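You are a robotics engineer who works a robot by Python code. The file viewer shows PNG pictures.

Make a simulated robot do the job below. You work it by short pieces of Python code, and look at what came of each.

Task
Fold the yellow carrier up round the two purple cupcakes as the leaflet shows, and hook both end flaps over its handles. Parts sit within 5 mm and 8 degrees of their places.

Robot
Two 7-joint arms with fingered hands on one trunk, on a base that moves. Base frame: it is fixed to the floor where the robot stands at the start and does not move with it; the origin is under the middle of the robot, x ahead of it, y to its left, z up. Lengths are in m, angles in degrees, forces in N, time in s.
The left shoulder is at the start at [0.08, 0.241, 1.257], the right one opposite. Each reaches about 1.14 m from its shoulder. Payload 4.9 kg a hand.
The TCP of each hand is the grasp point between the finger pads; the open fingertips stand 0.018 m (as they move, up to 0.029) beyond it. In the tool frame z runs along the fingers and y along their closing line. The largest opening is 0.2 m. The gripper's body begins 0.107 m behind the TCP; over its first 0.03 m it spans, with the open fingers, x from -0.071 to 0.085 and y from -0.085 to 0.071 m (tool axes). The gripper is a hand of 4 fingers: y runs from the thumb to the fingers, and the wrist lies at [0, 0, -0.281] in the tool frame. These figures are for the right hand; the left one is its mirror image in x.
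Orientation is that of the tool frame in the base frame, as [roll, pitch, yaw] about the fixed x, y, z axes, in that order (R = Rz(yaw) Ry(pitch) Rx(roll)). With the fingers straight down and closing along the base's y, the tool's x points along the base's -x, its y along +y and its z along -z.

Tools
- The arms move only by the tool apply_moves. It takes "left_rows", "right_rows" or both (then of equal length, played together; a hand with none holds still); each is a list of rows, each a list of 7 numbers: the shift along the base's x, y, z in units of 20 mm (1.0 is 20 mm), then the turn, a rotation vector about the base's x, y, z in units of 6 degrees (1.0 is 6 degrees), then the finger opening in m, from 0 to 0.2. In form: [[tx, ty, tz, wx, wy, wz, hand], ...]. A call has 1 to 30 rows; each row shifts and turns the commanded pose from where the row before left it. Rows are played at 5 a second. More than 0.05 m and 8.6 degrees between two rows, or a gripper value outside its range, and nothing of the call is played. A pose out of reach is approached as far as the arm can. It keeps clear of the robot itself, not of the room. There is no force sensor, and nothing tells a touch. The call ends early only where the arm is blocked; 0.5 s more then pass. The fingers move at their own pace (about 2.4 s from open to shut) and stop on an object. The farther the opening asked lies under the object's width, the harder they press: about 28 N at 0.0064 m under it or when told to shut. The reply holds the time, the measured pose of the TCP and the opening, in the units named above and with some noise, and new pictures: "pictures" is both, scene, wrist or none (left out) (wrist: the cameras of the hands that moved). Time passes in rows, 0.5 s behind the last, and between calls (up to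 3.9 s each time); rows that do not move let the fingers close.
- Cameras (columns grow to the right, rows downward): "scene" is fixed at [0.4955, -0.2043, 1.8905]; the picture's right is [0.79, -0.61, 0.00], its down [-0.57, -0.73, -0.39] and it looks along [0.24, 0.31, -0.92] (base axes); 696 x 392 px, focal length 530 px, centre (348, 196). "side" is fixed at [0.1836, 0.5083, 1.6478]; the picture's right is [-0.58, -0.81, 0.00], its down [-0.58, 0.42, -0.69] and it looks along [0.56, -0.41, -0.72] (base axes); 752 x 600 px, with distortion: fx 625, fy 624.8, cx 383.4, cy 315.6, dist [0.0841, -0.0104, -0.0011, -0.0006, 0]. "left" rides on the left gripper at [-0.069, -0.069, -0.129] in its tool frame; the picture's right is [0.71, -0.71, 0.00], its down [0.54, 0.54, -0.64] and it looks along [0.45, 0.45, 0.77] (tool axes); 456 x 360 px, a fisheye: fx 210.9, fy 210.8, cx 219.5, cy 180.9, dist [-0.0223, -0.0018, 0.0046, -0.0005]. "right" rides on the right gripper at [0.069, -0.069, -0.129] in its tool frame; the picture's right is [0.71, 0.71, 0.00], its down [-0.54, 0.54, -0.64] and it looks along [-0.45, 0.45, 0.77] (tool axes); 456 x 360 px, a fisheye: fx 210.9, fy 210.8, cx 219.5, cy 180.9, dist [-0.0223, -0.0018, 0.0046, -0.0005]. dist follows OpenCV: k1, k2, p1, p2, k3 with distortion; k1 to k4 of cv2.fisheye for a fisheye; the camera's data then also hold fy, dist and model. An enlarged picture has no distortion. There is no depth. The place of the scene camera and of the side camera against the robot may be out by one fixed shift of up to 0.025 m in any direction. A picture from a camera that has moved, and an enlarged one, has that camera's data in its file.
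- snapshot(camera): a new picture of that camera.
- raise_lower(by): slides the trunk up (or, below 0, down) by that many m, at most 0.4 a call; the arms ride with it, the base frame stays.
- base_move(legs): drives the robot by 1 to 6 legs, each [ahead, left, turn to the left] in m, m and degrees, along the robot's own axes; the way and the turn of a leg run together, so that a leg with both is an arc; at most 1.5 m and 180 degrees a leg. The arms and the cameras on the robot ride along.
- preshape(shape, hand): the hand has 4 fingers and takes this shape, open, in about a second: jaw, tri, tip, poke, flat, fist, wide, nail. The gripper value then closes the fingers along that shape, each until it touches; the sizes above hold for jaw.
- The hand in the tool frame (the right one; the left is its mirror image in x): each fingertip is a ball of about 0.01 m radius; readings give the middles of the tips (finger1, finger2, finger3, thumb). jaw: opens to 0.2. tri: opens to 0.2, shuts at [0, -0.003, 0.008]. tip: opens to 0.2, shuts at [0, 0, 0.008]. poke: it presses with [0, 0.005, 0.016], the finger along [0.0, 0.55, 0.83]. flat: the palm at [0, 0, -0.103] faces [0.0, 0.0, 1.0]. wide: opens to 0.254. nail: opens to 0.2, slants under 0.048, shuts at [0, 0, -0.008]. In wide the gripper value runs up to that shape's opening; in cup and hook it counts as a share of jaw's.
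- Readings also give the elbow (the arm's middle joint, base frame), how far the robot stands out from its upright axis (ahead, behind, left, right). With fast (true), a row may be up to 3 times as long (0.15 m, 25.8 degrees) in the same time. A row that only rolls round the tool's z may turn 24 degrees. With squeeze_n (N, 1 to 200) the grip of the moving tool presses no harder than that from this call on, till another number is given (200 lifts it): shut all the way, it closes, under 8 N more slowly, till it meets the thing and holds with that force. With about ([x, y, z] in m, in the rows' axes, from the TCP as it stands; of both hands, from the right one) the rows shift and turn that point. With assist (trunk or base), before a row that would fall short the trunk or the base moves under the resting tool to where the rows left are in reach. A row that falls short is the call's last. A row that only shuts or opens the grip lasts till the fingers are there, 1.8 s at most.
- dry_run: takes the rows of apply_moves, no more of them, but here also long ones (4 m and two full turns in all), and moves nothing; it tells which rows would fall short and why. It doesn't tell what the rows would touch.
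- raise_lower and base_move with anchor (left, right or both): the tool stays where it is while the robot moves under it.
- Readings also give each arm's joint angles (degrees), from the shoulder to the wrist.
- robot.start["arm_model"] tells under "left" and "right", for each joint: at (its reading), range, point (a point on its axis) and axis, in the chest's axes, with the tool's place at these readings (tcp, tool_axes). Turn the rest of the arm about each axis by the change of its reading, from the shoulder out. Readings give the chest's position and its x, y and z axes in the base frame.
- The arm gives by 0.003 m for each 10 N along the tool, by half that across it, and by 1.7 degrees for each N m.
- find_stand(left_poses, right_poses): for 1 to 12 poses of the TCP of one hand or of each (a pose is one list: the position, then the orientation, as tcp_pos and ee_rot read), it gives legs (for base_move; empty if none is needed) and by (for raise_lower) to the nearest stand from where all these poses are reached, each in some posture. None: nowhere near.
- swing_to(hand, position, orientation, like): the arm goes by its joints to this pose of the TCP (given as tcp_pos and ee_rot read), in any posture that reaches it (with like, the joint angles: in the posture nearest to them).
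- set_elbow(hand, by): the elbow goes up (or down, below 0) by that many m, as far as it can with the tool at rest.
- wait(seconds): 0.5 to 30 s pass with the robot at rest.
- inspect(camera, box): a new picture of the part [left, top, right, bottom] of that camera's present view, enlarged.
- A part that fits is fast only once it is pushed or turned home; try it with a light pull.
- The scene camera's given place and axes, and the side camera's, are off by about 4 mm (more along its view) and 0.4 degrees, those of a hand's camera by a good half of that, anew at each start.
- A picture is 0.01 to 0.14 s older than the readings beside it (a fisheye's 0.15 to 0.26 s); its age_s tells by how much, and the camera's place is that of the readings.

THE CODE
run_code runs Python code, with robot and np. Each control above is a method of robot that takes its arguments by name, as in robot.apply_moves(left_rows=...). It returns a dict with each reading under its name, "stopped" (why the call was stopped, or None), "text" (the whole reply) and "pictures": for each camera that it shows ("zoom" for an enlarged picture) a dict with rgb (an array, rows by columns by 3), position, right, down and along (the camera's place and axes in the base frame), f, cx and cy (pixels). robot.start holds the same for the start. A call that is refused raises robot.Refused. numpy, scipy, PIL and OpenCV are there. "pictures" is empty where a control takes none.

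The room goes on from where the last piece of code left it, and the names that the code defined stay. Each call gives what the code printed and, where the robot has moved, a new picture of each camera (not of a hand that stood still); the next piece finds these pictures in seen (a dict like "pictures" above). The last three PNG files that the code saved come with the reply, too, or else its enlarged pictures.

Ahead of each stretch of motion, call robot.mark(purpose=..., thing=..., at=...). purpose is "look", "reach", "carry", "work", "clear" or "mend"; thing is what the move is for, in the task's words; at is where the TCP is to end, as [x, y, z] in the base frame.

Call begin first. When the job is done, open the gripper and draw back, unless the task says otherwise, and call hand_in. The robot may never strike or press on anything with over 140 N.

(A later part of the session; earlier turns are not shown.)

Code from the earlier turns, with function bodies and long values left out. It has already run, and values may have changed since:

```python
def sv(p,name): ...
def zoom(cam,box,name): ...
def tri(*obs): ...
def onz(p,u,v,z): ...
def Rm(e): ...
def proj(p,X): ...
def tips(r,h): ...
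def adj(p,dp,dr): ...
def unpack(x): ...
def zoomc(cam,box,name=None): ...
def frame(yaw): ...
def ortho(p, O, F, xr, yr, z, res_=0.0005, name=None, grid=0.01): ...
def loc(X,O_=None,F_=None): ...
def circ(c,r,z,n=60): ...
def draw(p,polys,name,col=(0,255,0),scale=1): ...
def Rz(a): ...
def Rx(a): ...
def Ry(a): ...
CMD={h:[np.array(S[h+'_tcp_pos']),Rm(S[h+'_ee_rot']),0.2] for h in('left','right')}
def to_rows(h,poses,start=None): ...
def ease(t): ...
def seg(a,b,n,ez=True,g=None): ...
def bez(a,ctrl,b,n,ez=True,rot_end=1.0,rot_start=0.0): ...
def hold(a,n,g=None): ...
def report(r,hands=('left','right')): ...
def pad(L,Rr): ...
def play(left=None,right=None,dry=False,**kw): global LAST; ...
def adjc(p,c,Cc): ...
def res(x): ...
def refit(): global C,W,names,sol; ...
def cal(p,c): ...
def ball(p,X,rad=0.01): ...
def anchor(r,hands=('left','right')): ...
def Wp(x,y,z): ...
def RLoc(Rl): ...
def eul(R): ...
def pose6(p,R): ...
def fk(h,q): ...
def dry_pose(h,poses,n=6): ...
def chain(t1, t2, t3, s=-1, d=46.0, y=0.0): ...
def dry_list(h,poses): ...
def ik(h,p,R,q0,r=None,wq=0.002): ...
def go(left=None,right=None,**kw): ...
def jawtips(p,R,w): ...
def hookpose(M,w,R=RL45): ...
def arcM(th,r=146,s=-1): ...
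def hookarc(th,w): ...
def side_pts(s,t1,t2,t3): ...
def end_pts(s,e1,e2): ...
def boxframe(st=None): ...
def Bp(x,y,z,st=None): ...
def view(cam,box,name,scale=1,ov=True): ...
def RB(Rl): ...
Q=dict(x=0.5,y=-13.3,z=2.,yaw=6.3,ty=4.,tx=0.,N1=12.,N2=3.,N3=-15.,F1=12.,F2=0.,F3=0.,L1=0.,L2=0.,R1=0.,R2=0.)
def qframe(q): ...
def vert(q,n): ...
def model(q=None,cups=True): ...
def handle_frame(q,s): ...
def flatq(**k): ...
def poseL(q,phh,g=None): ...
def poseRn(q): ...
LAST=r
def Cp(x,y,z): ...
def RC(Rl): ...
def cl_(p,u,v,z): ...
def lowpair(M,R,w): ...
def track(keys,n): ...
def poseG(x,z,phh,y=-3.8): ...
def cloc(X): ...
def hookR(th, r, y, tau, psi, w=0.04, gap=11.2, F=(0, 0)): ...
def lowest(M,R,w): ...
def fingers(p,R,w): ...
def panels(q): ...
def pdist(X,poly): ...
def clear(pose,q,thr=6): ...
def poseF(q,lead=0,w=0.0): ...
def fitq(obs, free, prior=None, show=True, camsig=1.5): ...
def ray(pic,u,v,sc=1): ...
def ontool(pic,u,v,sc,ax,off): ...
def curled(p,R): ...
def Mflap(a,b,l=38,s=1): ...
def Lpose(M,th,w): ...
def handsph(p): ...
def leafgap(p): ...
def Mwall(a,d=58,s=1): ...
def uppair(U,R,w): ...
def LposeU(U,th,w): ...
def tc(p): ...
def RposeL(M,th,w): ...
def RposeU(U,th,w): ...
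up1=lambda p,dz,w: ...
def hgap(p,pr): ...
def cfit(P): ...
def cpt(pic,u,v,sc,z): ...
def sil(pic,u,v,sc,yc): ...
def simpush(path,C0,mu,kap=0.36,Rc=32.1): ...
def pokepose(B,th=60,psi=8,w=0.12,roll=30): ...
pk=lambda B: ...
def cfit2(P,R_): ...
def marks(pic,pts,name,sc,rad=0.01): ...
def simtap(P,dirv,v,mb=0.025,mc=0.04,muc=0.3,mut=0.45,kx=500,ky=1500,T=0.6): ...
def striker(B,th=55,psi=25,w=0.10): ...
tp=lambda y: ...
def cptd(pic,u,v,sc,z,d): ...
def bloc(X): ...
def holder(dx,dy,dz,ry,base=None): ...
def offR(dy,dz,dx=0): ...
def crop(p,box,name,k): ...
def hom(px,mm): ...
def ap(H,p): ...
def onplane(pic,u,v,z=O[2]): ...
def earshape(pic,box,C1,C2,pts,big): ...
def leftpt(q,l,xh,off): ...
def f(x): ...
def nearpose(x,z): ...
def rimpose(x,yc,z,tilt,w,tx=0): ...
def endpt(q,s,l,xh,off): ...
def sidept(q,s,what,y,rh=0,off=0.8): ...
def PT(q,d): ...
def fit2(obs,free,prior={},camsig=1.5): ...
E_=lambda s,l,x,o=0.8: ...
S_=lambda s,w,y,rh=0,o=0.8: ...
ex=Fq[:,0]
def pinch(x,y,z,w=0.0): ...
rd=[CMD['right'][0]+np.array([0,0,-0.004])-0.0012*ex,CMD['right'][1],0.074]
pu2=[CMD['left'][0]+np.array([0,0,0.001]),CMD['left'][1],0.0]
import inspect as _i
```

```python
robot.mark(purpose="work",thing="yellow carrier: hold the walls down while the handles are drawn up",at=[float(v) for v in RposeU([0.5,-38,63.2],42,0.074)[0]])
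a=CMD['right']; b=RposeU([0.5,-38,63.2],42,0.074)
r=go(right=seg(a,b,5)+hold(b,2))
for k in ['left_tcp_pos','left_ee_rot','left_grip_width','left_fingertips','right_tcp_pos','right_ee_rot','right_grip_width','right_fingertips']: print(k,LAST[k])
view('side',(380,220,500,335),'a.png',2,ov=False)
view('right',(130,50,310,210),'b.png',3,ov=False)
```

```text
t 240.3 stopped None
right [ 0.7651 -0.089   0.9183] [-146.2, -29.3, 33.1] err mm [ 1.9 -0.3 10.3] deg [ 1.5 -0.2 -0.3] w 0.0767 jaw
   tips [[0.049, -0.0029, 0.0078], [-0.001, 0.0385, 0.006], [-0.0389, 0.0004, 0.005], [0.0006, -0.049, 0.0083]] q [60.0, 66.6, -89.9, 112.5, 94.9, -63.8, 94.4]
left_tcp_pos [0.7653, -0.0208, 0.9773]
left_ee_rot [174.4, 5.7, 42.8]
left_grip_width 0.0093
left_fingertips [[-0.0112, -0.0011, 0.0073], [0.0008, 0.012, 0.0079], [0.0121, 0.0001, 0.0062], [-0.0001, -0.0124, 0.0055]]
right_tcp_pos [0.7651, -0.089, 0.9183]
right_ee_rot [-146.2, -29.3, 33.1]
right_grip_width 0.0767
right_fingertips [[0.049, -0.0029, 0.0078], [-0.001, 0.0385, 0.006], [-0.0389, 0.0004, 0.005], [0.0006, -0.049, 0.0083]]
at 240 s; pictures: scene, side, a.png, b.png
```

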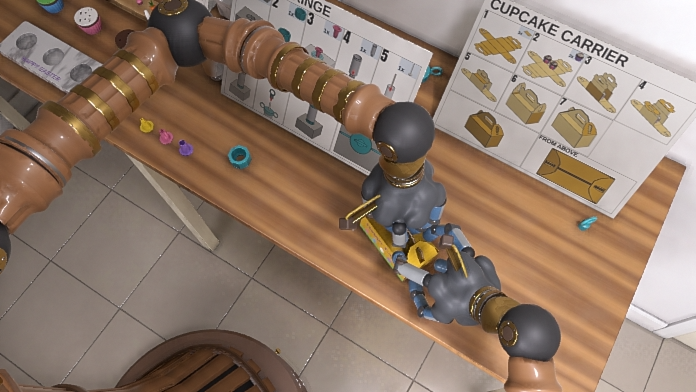

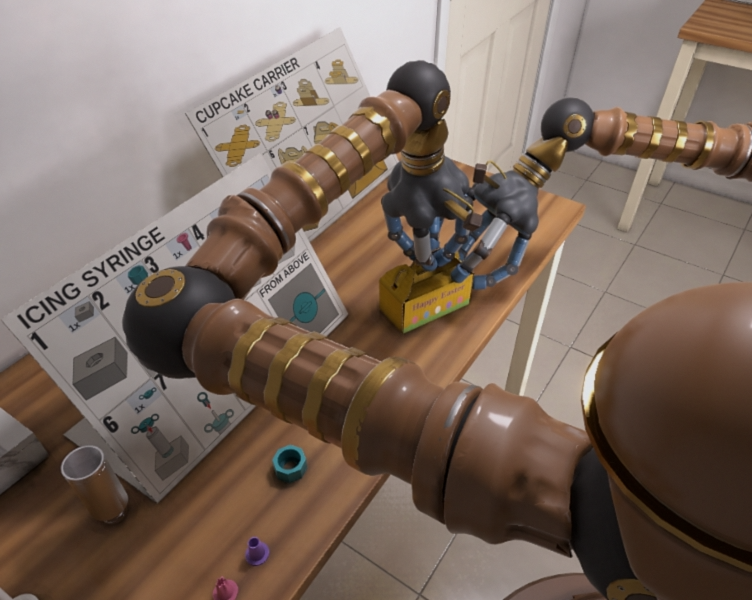

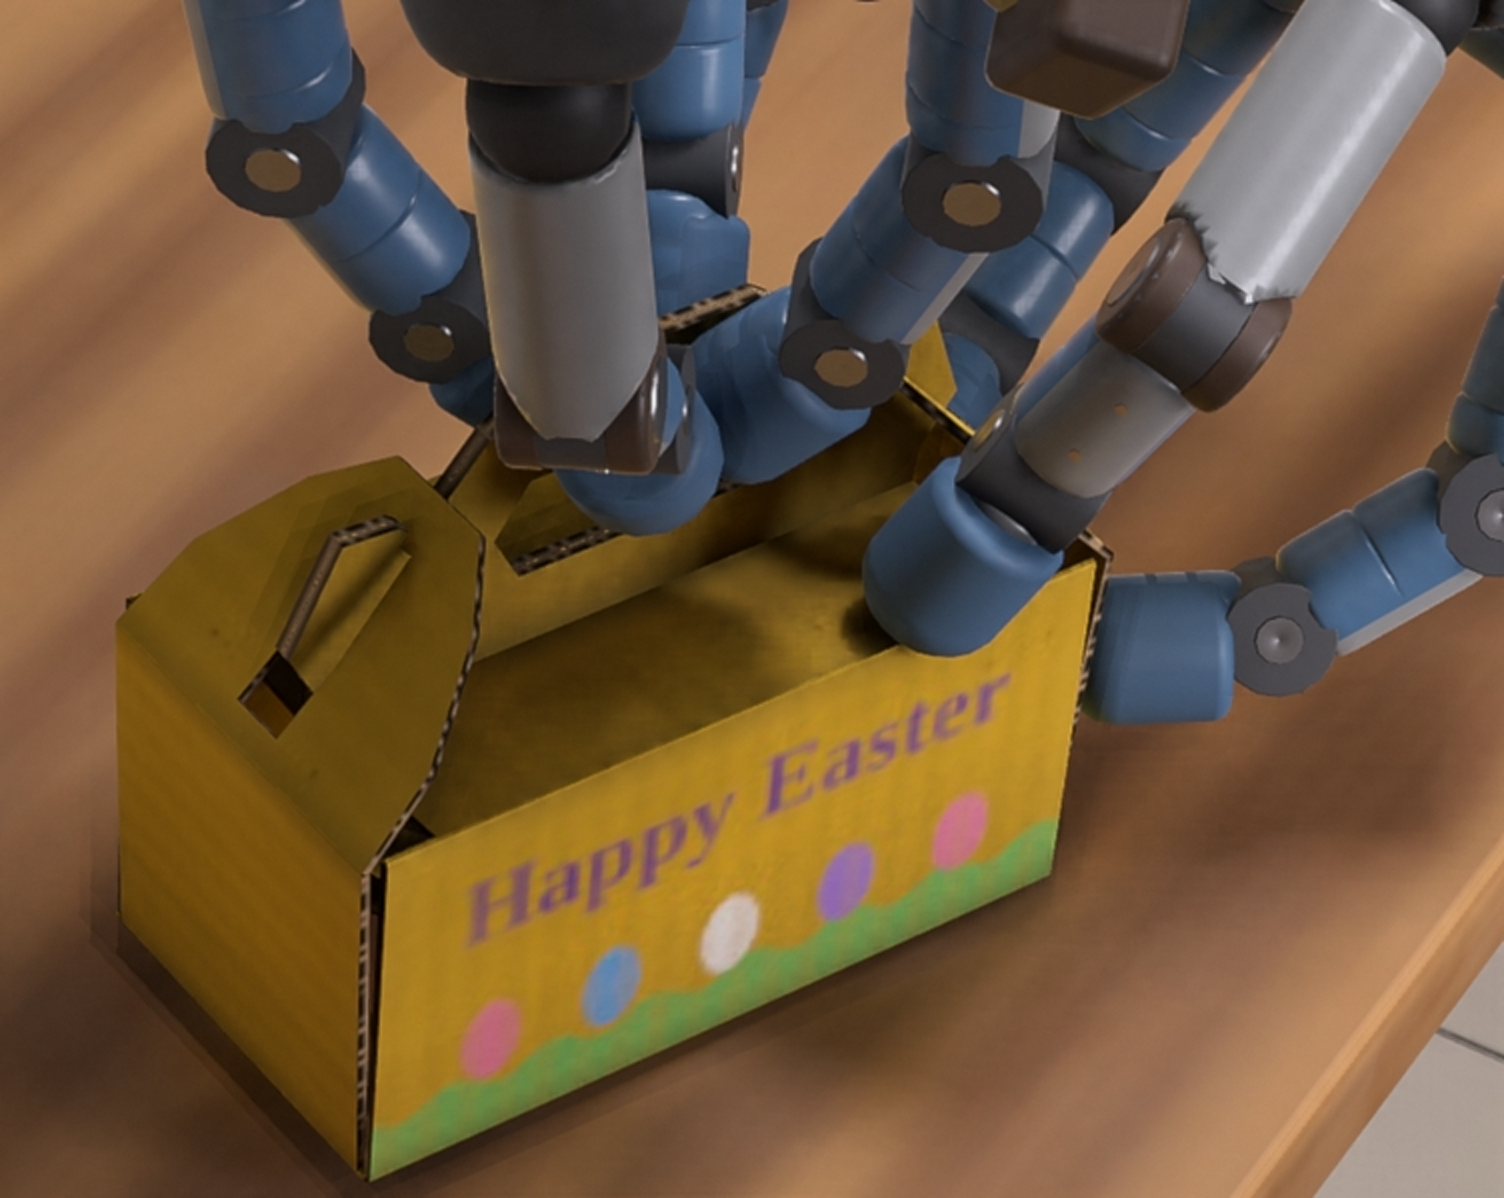

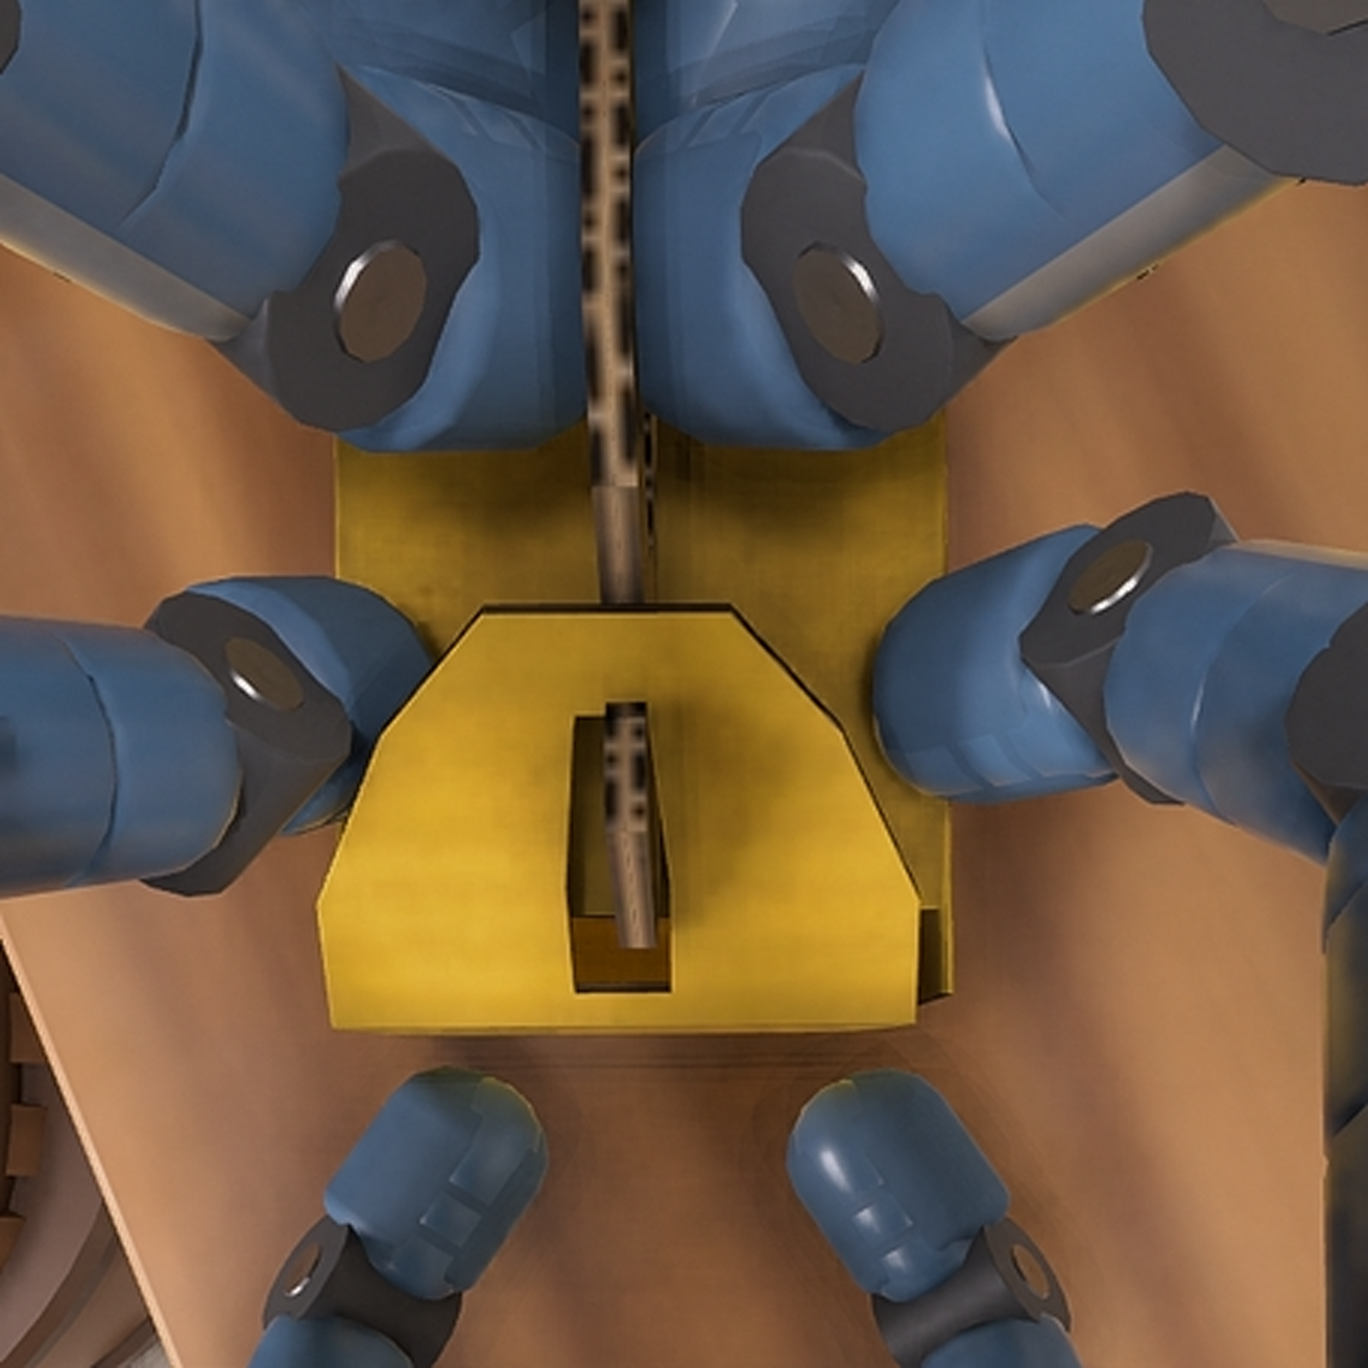

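```python
a=CMD['right']; b=RposeU([0.0,-38,58.2],42,0.074)
r=go(right=seg(a,b,5)+hold(b,2))
for k in ['left_tcp_pos','left_ee_rot','left_grip_width','left_fingertips']: print(k,LAST[k])
view('side',(380,220,500,335),'a.png',2,ov=False)
view('right',(130,50,310,210),'b.png',3,ov=False)
```

```text
t 241.7 stopped None
right [ 0.7648 -0.0888  0.9163] [-145.5, -29.3, 32.5] err mm [ 2.1 -0.1 13.3] deg [ 2.1  0.1 -0.6] w 0.0778 jaw
   tips [[0.05, -0.0034, 0.006], [-0.001, 0.0385, 0.006], [-0.0389, 0.0004, 0.005], [0.0006, -0.049, 0.0083]] q [60.2, 66.1, -89.9, 112.3, 95.1, -63.7, 94.1]
left_tcp_pos [0.7646, -0.0205, 0.9773]
left_ee_rot [174.4, 5.8, 42.7]
left_grip_width 0.0093
left_fingertips [[-0.0112, -0.0011, 0.0073], [0.0008, 0.011, 0.0061], [0.0121, 0.0001, 0.0062], [-0.0001, -0.0124, 0.0055]]
at 242 s; pictures: scene, side, a.png, b.png
```

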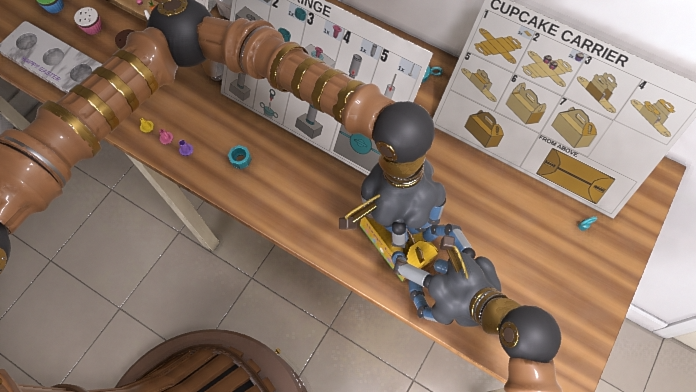

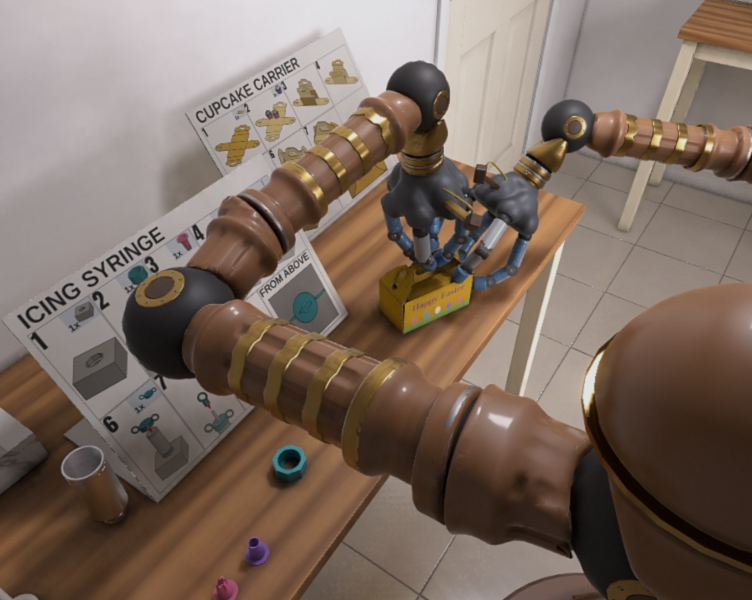

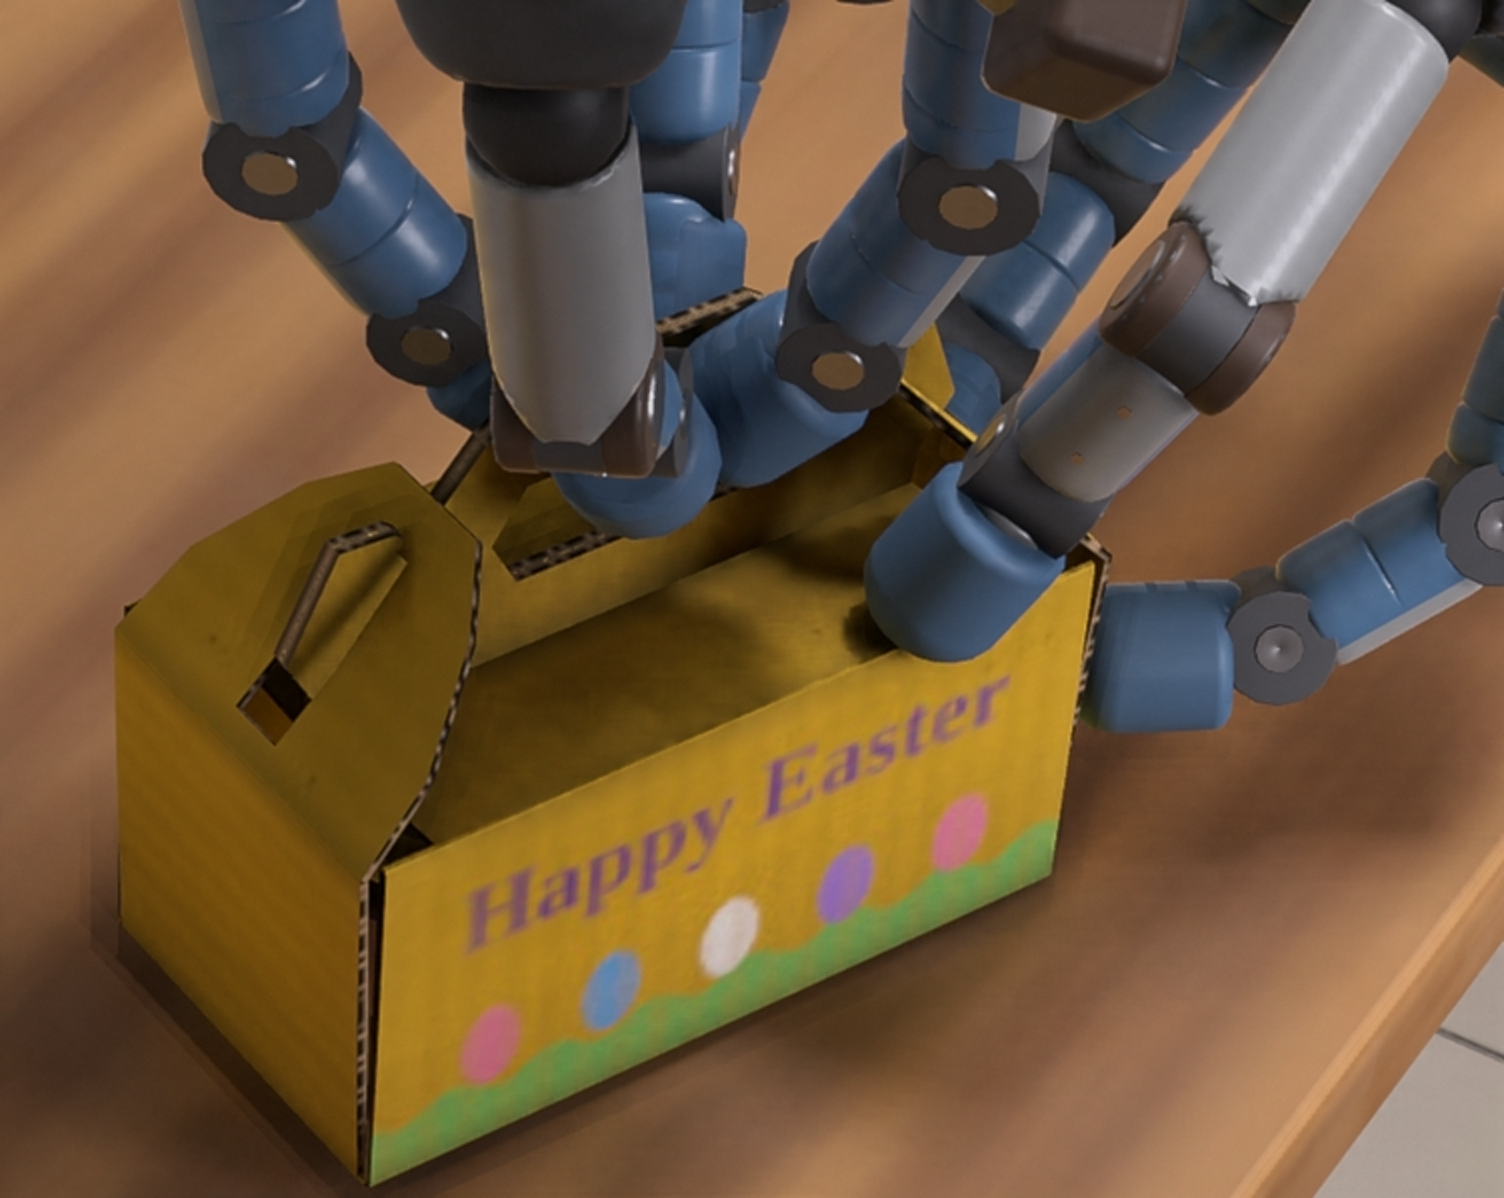

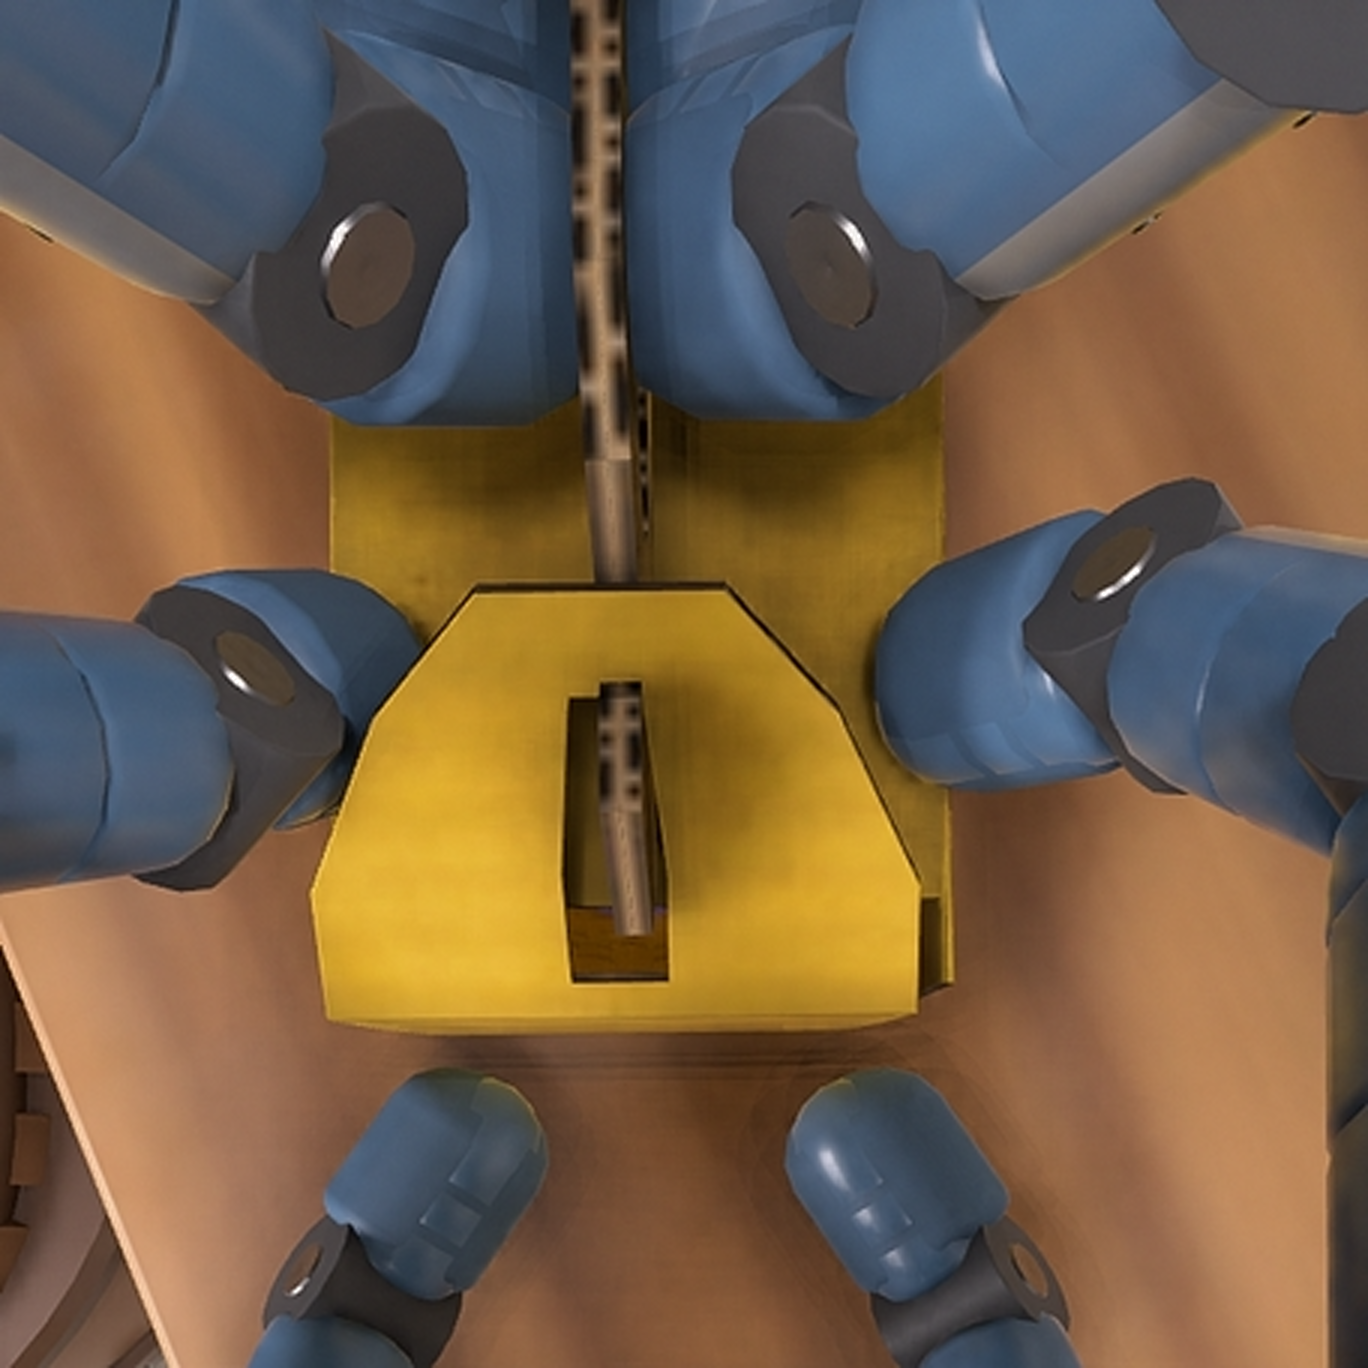

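```python
a=CMD['left']; b=pinch(-0.9,3.0,115.3)
print(np.round((b[0]-a[0])*1000,1))
robot.mark(purpose="work",thing="yellow carrier: draw the handles up so the roofs lie level",at=[float(v) for v in b[0]])
r=go(left=seg(a,b,5)+hold(b,3))
for k in ['right_tcp_pos','right_ee_rot','right_grip_width','right_fingertips']: print(k,LAST[k])
view('side',(380,220,500,335),'a.png',2,ov=False)
view('right',(130,50,310,210),'b.png',3,ov=False)
```

```text
[-0.1  4.  -0. ]
t 243.5 stopped None
left [ 0.7637 -0.0188  0.9775] [174.4, 6.0, 42.7] err mm [-1.3 -2.3 -6.8] deg [-0.2  0.3 -0.1] w 0.0093 jaw
   tips [[-0.0112, -0.0011, 0.0073], [0.0008, 0.011, 0.0061], [0.0121, 0.0001, 0.0062], [0.0002, -0.011, 0.0059]] q [27.6, 81.0, -81.9, 105.9, 85.5, -92.3, 30.3]
right_tcp_pos [0.7642, -0.0886, 0.9154]
right_ee_rot [-145.3, -29.2, 32.6]
right_grip_width 0.0784
right_fingertips [[0.0508, -0.0048, 0.0075], [-0.001, 0.0385, 0.006], [-0.0389, 0.0004, 0.005], [0.0006, -0.0504, 0.0082]]
at 244 s; pictures: scene, side, a.png, b.png
```

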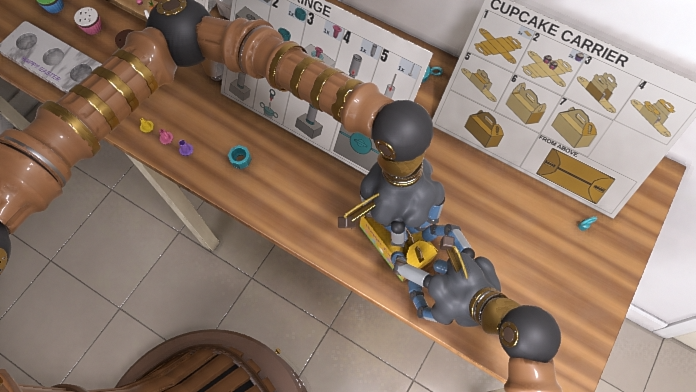

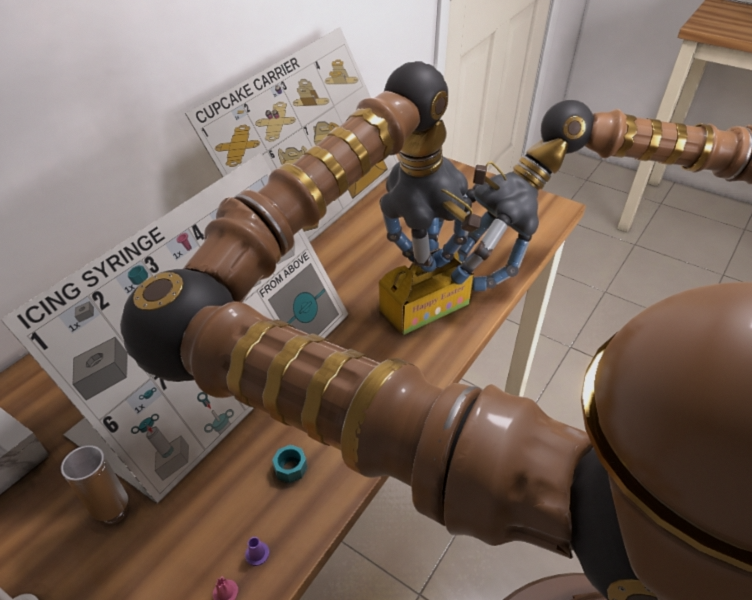

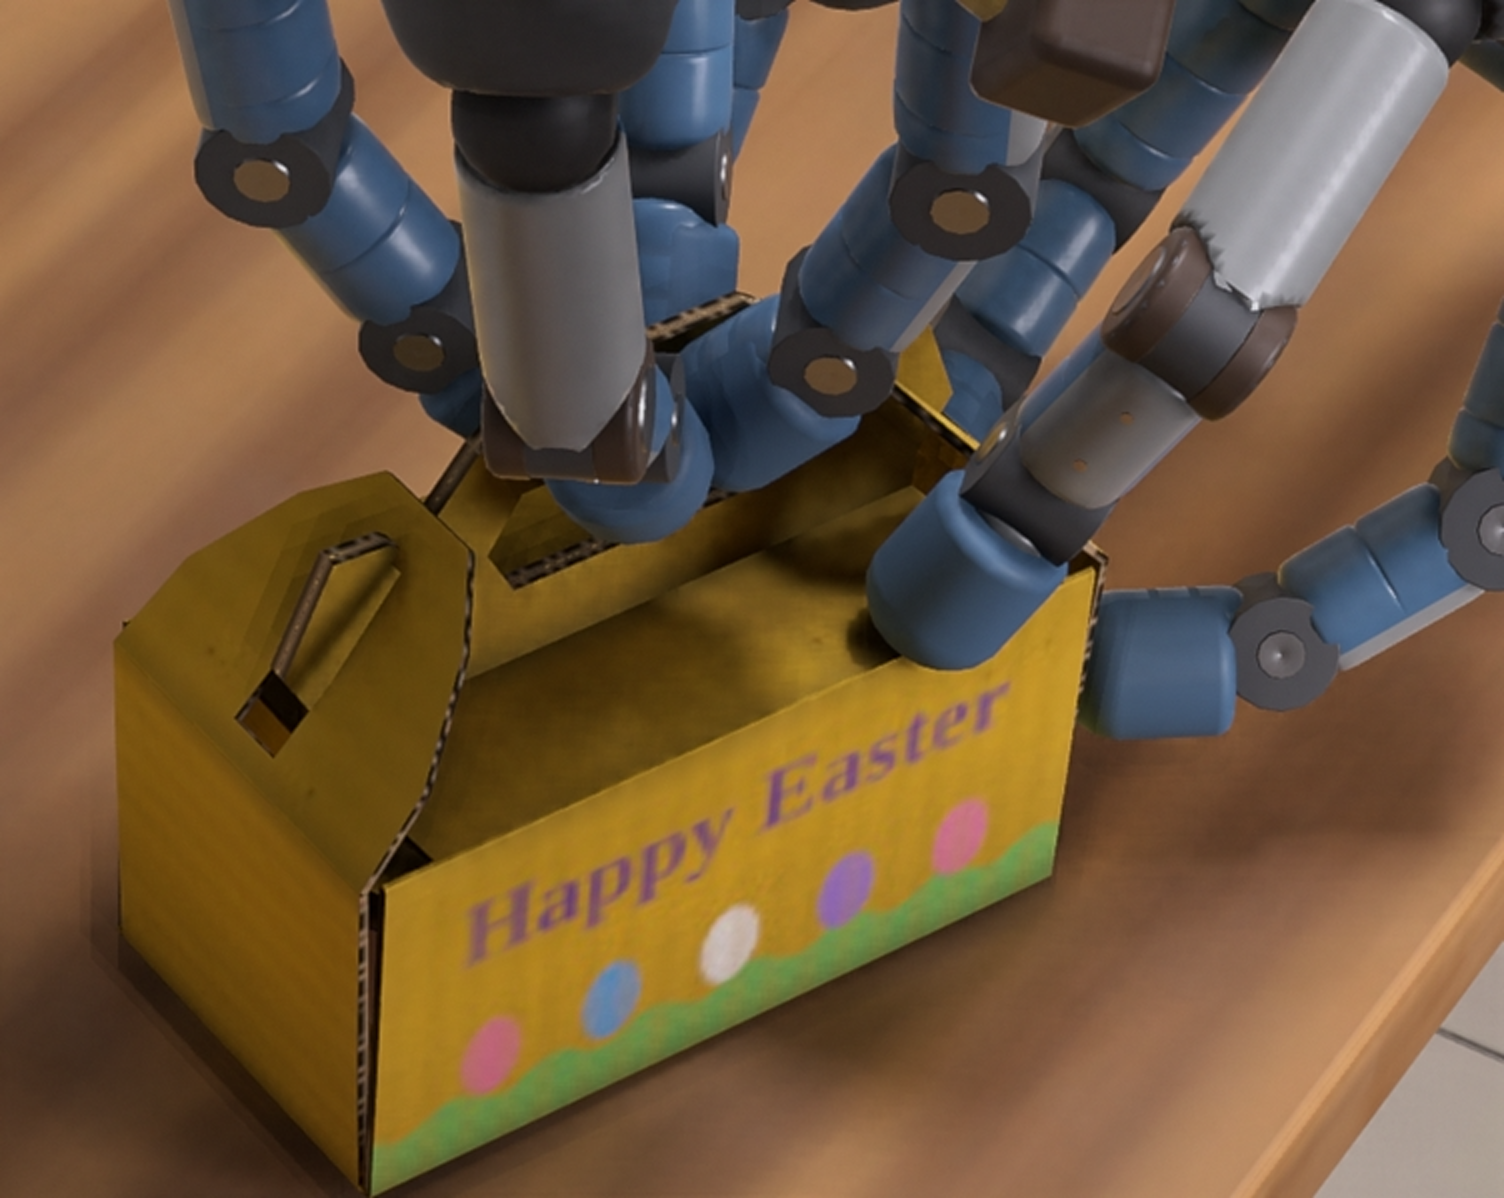

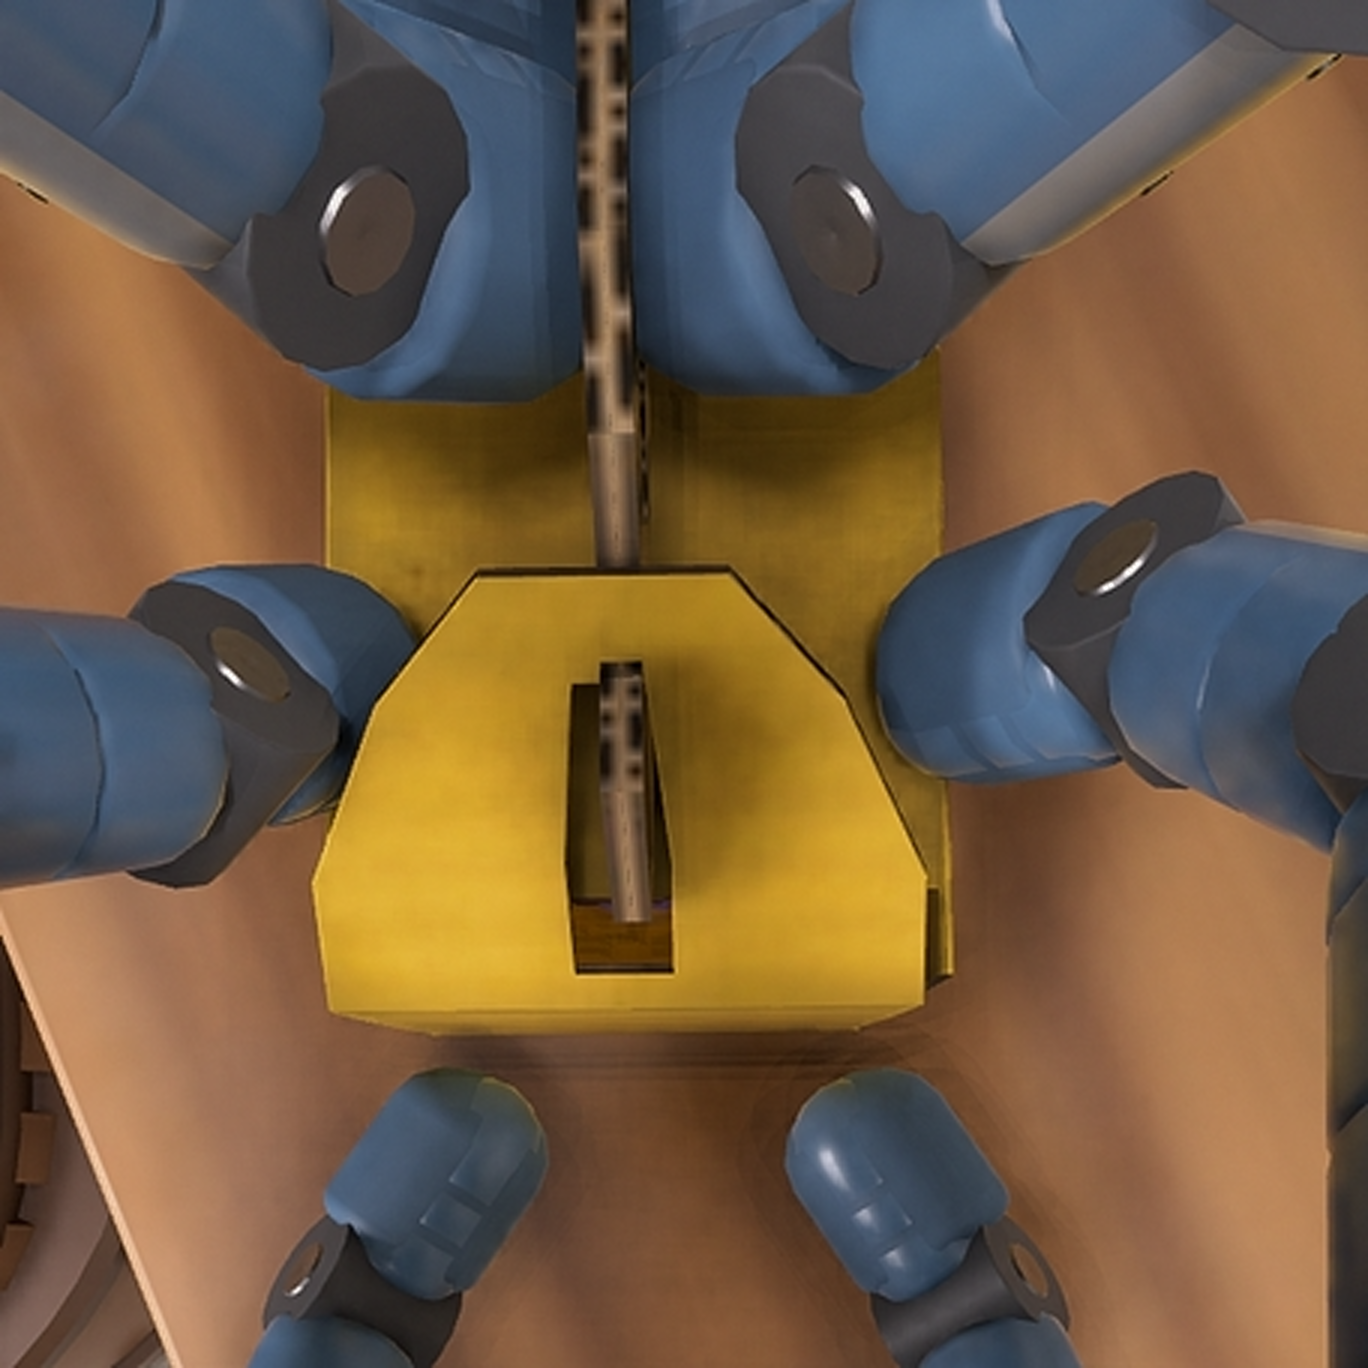

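```python
cands=[k for k,v in globals().items() if isinstance(v,list) and len(v)>3 and isinstance(v[0],(tuple,list)) and k.lower().startswith('o')]
print(cands)
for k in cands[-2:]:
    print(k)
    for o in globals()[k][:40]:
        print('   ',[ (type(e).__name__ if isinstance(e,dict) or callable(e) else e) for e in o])
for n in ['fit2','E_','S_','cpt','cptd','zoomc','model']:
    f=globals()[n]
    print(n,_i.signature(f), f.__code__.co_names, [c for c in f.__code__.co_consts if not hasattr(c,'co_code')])
```

```text
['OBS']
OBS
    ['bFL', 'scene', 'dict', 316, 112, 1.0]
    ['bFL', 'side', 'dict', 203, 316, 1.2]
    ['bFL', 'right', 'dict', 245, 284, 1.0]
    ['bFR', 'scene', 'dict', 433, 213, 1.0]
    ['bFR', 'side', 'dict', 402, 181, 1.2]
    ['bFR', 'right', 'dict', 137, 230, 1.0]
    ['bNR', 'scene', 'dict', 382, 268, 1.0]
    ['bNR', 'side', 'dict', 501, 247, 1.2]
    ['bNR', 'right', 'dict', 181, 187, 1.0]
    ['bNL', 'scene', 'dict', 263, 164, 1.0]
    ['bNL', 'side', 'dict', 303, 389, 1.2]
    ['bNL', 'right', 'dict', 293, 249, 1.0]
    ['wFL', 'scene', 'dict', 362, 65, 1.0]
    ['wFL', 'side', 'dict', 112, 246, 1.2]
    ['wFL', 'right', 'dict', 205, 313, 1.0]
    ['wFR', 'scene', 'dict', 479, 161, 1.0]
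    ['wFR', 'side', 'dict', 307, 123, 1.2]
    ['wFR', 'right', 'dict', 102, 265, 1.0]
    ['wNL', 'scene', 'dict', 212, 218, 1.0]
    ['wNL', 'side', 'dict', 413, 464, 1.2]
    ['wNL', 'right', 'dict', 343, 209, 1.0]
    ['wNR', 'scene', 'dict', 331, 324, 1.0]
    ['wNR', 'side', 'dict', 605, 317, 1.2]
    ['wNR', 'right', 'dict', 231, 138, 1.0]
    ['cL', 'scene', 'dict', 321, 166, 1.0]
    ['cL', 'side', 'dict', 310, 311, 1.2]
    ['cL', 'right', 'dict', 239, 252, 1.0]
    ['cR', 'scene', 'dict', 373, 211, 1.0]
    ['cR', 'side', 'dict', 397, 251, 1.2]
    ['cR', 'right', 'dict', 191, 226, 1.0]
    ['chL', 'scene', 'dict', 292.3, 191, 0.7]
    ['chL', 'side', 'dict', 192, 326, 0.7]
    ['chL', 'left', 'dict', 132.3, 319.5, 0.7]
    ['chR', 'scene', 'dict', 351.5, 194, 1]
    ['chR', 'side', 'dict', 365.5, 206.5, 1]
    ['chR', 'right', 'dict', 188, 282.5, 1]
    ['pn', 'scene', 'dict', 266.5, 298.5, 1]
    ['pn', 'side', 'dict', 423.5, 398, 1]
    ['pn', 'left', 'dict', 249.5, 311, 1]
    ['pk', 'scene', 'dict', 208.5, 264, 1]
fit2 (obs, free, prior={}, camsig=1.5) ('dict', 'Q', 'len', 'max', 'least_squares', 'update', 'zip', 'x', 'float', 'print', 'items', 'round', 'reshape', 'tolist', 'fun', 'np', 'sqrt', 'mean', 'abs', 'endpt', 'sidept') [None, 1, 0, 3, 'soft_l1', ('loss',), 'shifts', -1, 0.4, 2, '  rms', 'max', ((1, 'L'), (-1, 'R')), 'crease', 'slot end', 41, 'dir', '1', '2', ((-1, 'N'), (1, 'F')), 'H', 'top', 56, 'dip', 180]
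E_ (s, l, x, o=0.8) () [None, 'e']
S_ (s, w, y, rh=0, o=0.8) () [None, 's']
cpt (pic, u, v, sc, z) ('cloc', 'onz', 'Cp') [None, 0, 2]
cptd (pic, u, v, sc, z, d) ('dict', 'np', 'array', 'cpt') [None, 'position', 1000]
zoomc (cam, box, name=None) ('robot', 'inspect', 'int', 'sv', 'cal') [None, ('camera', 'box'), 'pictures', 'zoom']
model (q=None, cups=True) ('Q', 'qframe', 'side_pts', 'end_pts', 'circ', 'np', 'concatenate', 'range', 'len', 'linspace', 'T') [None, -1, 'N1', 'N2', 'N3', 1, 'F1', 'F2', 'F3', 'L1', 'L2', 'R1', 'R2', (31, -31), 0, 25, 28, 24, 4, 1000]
at 244 s; pictures: none, as the robot has not moved
```

```python
import dis
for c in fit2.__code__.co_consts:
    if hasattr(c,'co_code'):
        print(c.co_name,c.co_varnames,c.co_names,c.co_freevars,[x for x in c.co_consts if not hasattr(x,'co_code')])
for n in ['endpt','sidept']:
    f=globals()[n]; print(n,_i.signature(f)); 
print(E_(1,41,0), S_(-1,'H',10,5))
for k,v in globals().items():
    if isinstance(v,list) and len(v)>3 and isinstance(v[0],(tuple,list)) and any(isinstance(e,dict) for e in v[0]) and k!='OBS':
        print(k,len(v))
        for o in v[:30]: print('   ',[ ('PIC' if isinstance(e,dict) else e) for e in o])
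```

```text
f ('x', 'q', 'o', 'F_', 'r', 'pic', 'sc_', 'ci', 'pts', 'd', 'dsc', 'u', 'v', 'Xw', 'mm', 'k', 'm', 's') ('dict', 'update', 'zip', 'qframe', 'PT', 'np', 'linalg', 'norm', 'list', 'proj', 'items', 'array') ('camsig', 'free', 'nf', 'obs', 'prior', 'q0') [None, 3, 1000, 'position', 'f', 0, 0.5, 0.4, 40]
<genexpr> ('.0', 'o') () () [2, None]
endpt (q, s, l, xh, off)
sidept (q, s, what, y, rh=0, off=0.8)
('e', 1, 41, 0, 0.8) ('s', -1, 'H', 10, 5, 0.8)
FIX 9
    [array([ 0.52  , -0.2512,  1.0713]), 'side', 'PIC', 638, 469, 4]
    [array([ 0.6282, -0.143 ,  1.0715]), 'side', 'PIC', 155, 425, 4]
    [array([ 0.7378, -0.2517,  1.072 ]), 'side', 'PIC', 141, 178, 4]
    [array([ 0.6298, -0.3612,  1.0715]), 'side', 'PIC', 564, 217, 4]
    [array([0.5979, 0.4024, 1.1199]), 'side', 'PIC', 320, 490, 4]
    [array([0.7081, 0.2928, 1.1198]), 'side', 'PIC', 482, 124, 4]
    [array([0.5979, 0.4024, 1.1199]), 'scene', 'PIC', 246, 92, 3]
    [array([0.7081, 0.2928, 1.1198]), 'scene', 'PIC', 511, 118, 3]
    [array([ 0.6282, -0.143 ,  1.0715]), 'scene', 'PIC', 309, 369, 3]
at 244 s; pictures: none, as the robot has not moved
```

```python
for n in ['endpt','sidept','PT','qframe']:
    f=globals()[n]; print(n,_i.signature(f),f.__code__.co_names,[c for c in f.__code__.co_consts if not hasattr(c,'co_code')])
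for w in ['W','R','H','wall','roof','B','T']:
    try: print(w,np.round(sidept(Q,-1,w,70.5,10,0.8),1))
    except Exception as e: print(w,e)
print(np.round(endpt(Q,1,0,34.5,0.8),1),np.round(endpt(Q,1,41,4,0.8),1))
pS=view('side',(375,228,495,340),'a.png',2,ov=False)
print(type(pS))
```

```text
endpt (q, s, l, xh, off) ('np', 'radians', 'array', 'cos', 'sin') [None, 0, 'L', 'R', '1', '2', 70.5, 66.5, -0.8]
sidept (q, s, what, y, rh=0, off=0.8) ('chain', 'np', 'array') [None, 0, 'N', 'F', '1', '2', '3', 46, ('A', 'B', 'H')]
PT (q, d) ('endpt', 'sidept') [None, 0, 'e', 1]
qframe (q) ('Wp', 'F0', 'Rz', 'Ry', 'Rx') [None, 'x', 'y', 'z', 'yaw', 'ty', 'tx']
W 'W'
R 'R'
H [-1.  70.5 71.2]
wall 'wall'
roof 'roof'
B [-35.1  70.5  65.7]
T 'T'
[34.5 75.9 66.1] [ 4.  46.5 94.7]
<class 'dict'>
at 244 s; pictures: a.png
```

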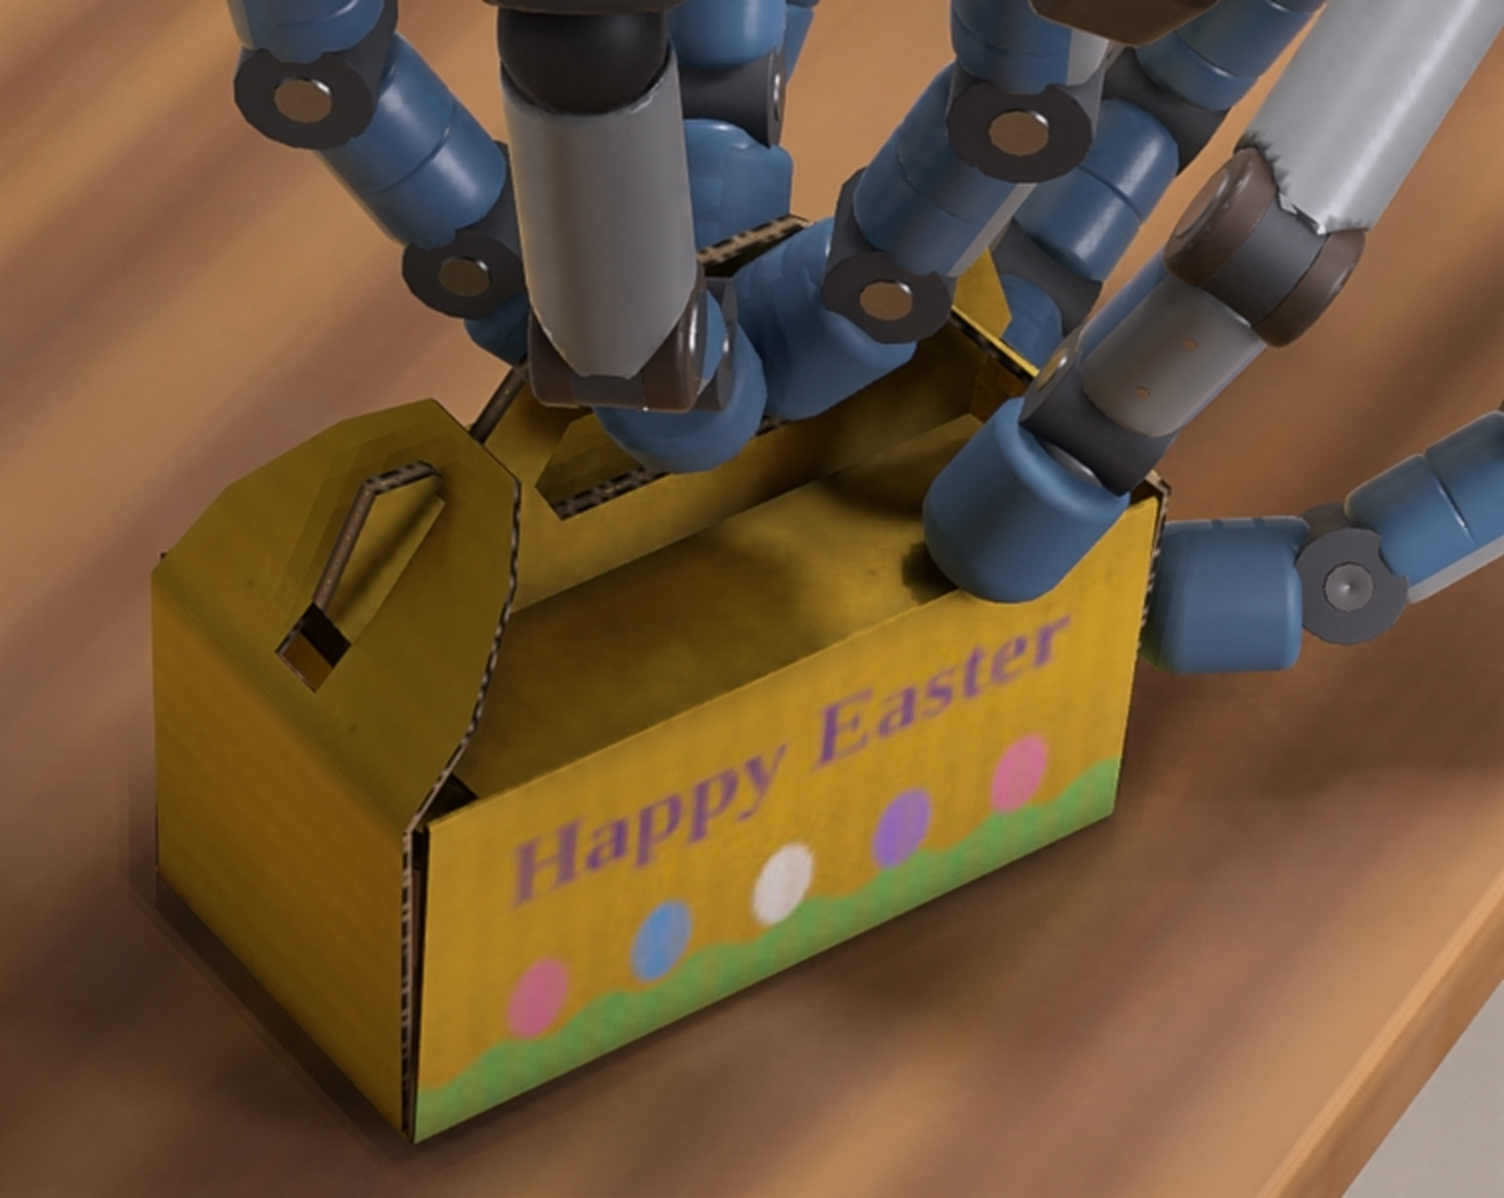

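```python
from scipy.optimize import least_squares
Qf=dict(Q)
def projp(pic,Xw,sc):
    d=np.atleast_2d(Xw)-np.array(pic['position'])
    x=d@np.array(pic['right']);y=d@np.array(pic['down']);z=d@np.array(pic['along'])
    return np.stack([pic['cx']+pic['f']*x/z,pic['cy']+pic['f']*y/z],1)*sc
def W_(q,p):
    o,F=qframe(q); return o+F@(np.array(p)/1000)
print(qframe(Q))
pS0=view('side',(380,220,500,335),'c0.png',1,ov=False)
for nm,d in [('BL',S_(-1,'A',70.5)),('TL',S_(-1,'B',70.5)),('BR',S_(-1,'A',-70.5)),('TR',S_(-1,'B',-70.5)),('H',S_(-1,'H',25,0)),('Lc',E_(1,0,-34.5)),('Lf',E_(1,0,34.5)),('s1',E_(1,6,-4.5)),('s2',E_(1,6,4.5))]:
    p=PT(Q,d); print(nm,np.round(p,1),np.round(projp(pS,W_(Q,p),2),0))
print(np.round(sidept(Q,-1,'A',70.5,0,0),1),np.round(sidept(Q,-1,'B',70.5,0,0),1),np.round(sidept(Q,-1,'H',70.5,0,0),1))
```

```text
(array([ 0.7657, -0.0207,  0.8611]), array([[ 0.999 ,  0.0444,  0.    ],
       [-0.0444,  0.999 ,  0.    ],
       [ 0.    ,  0.    ,  1.    ]]))
BL [-36.8  70.5  -0.8] [[ 434. 1131.]]
TL [-35.1  70.5  65.7] [[439. 824.]]
BR [-36.8 -70.5  -0.8] [[1135.  784.]]
TR [-35.1 -70.5  65.7] [[1171.  477.]]
H [-0.4 25.  61.3] [[550. 600.]]
Lc [-34.5  75.9  66.1] [[407. 833.]]
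Lf [34.5 75.9 66.1] [[154. 573.]]
s1 [-4.5 71.6 70.3] [[319. 687.]]
s2 [ 4.5 71.6 70.3] [[286. 653.]]
[-36.   70.5  -0.8] [-34.3  70.5  65.7] [ 0.4 70.5 61.3]
at 244 s; pictures: c0.png
```

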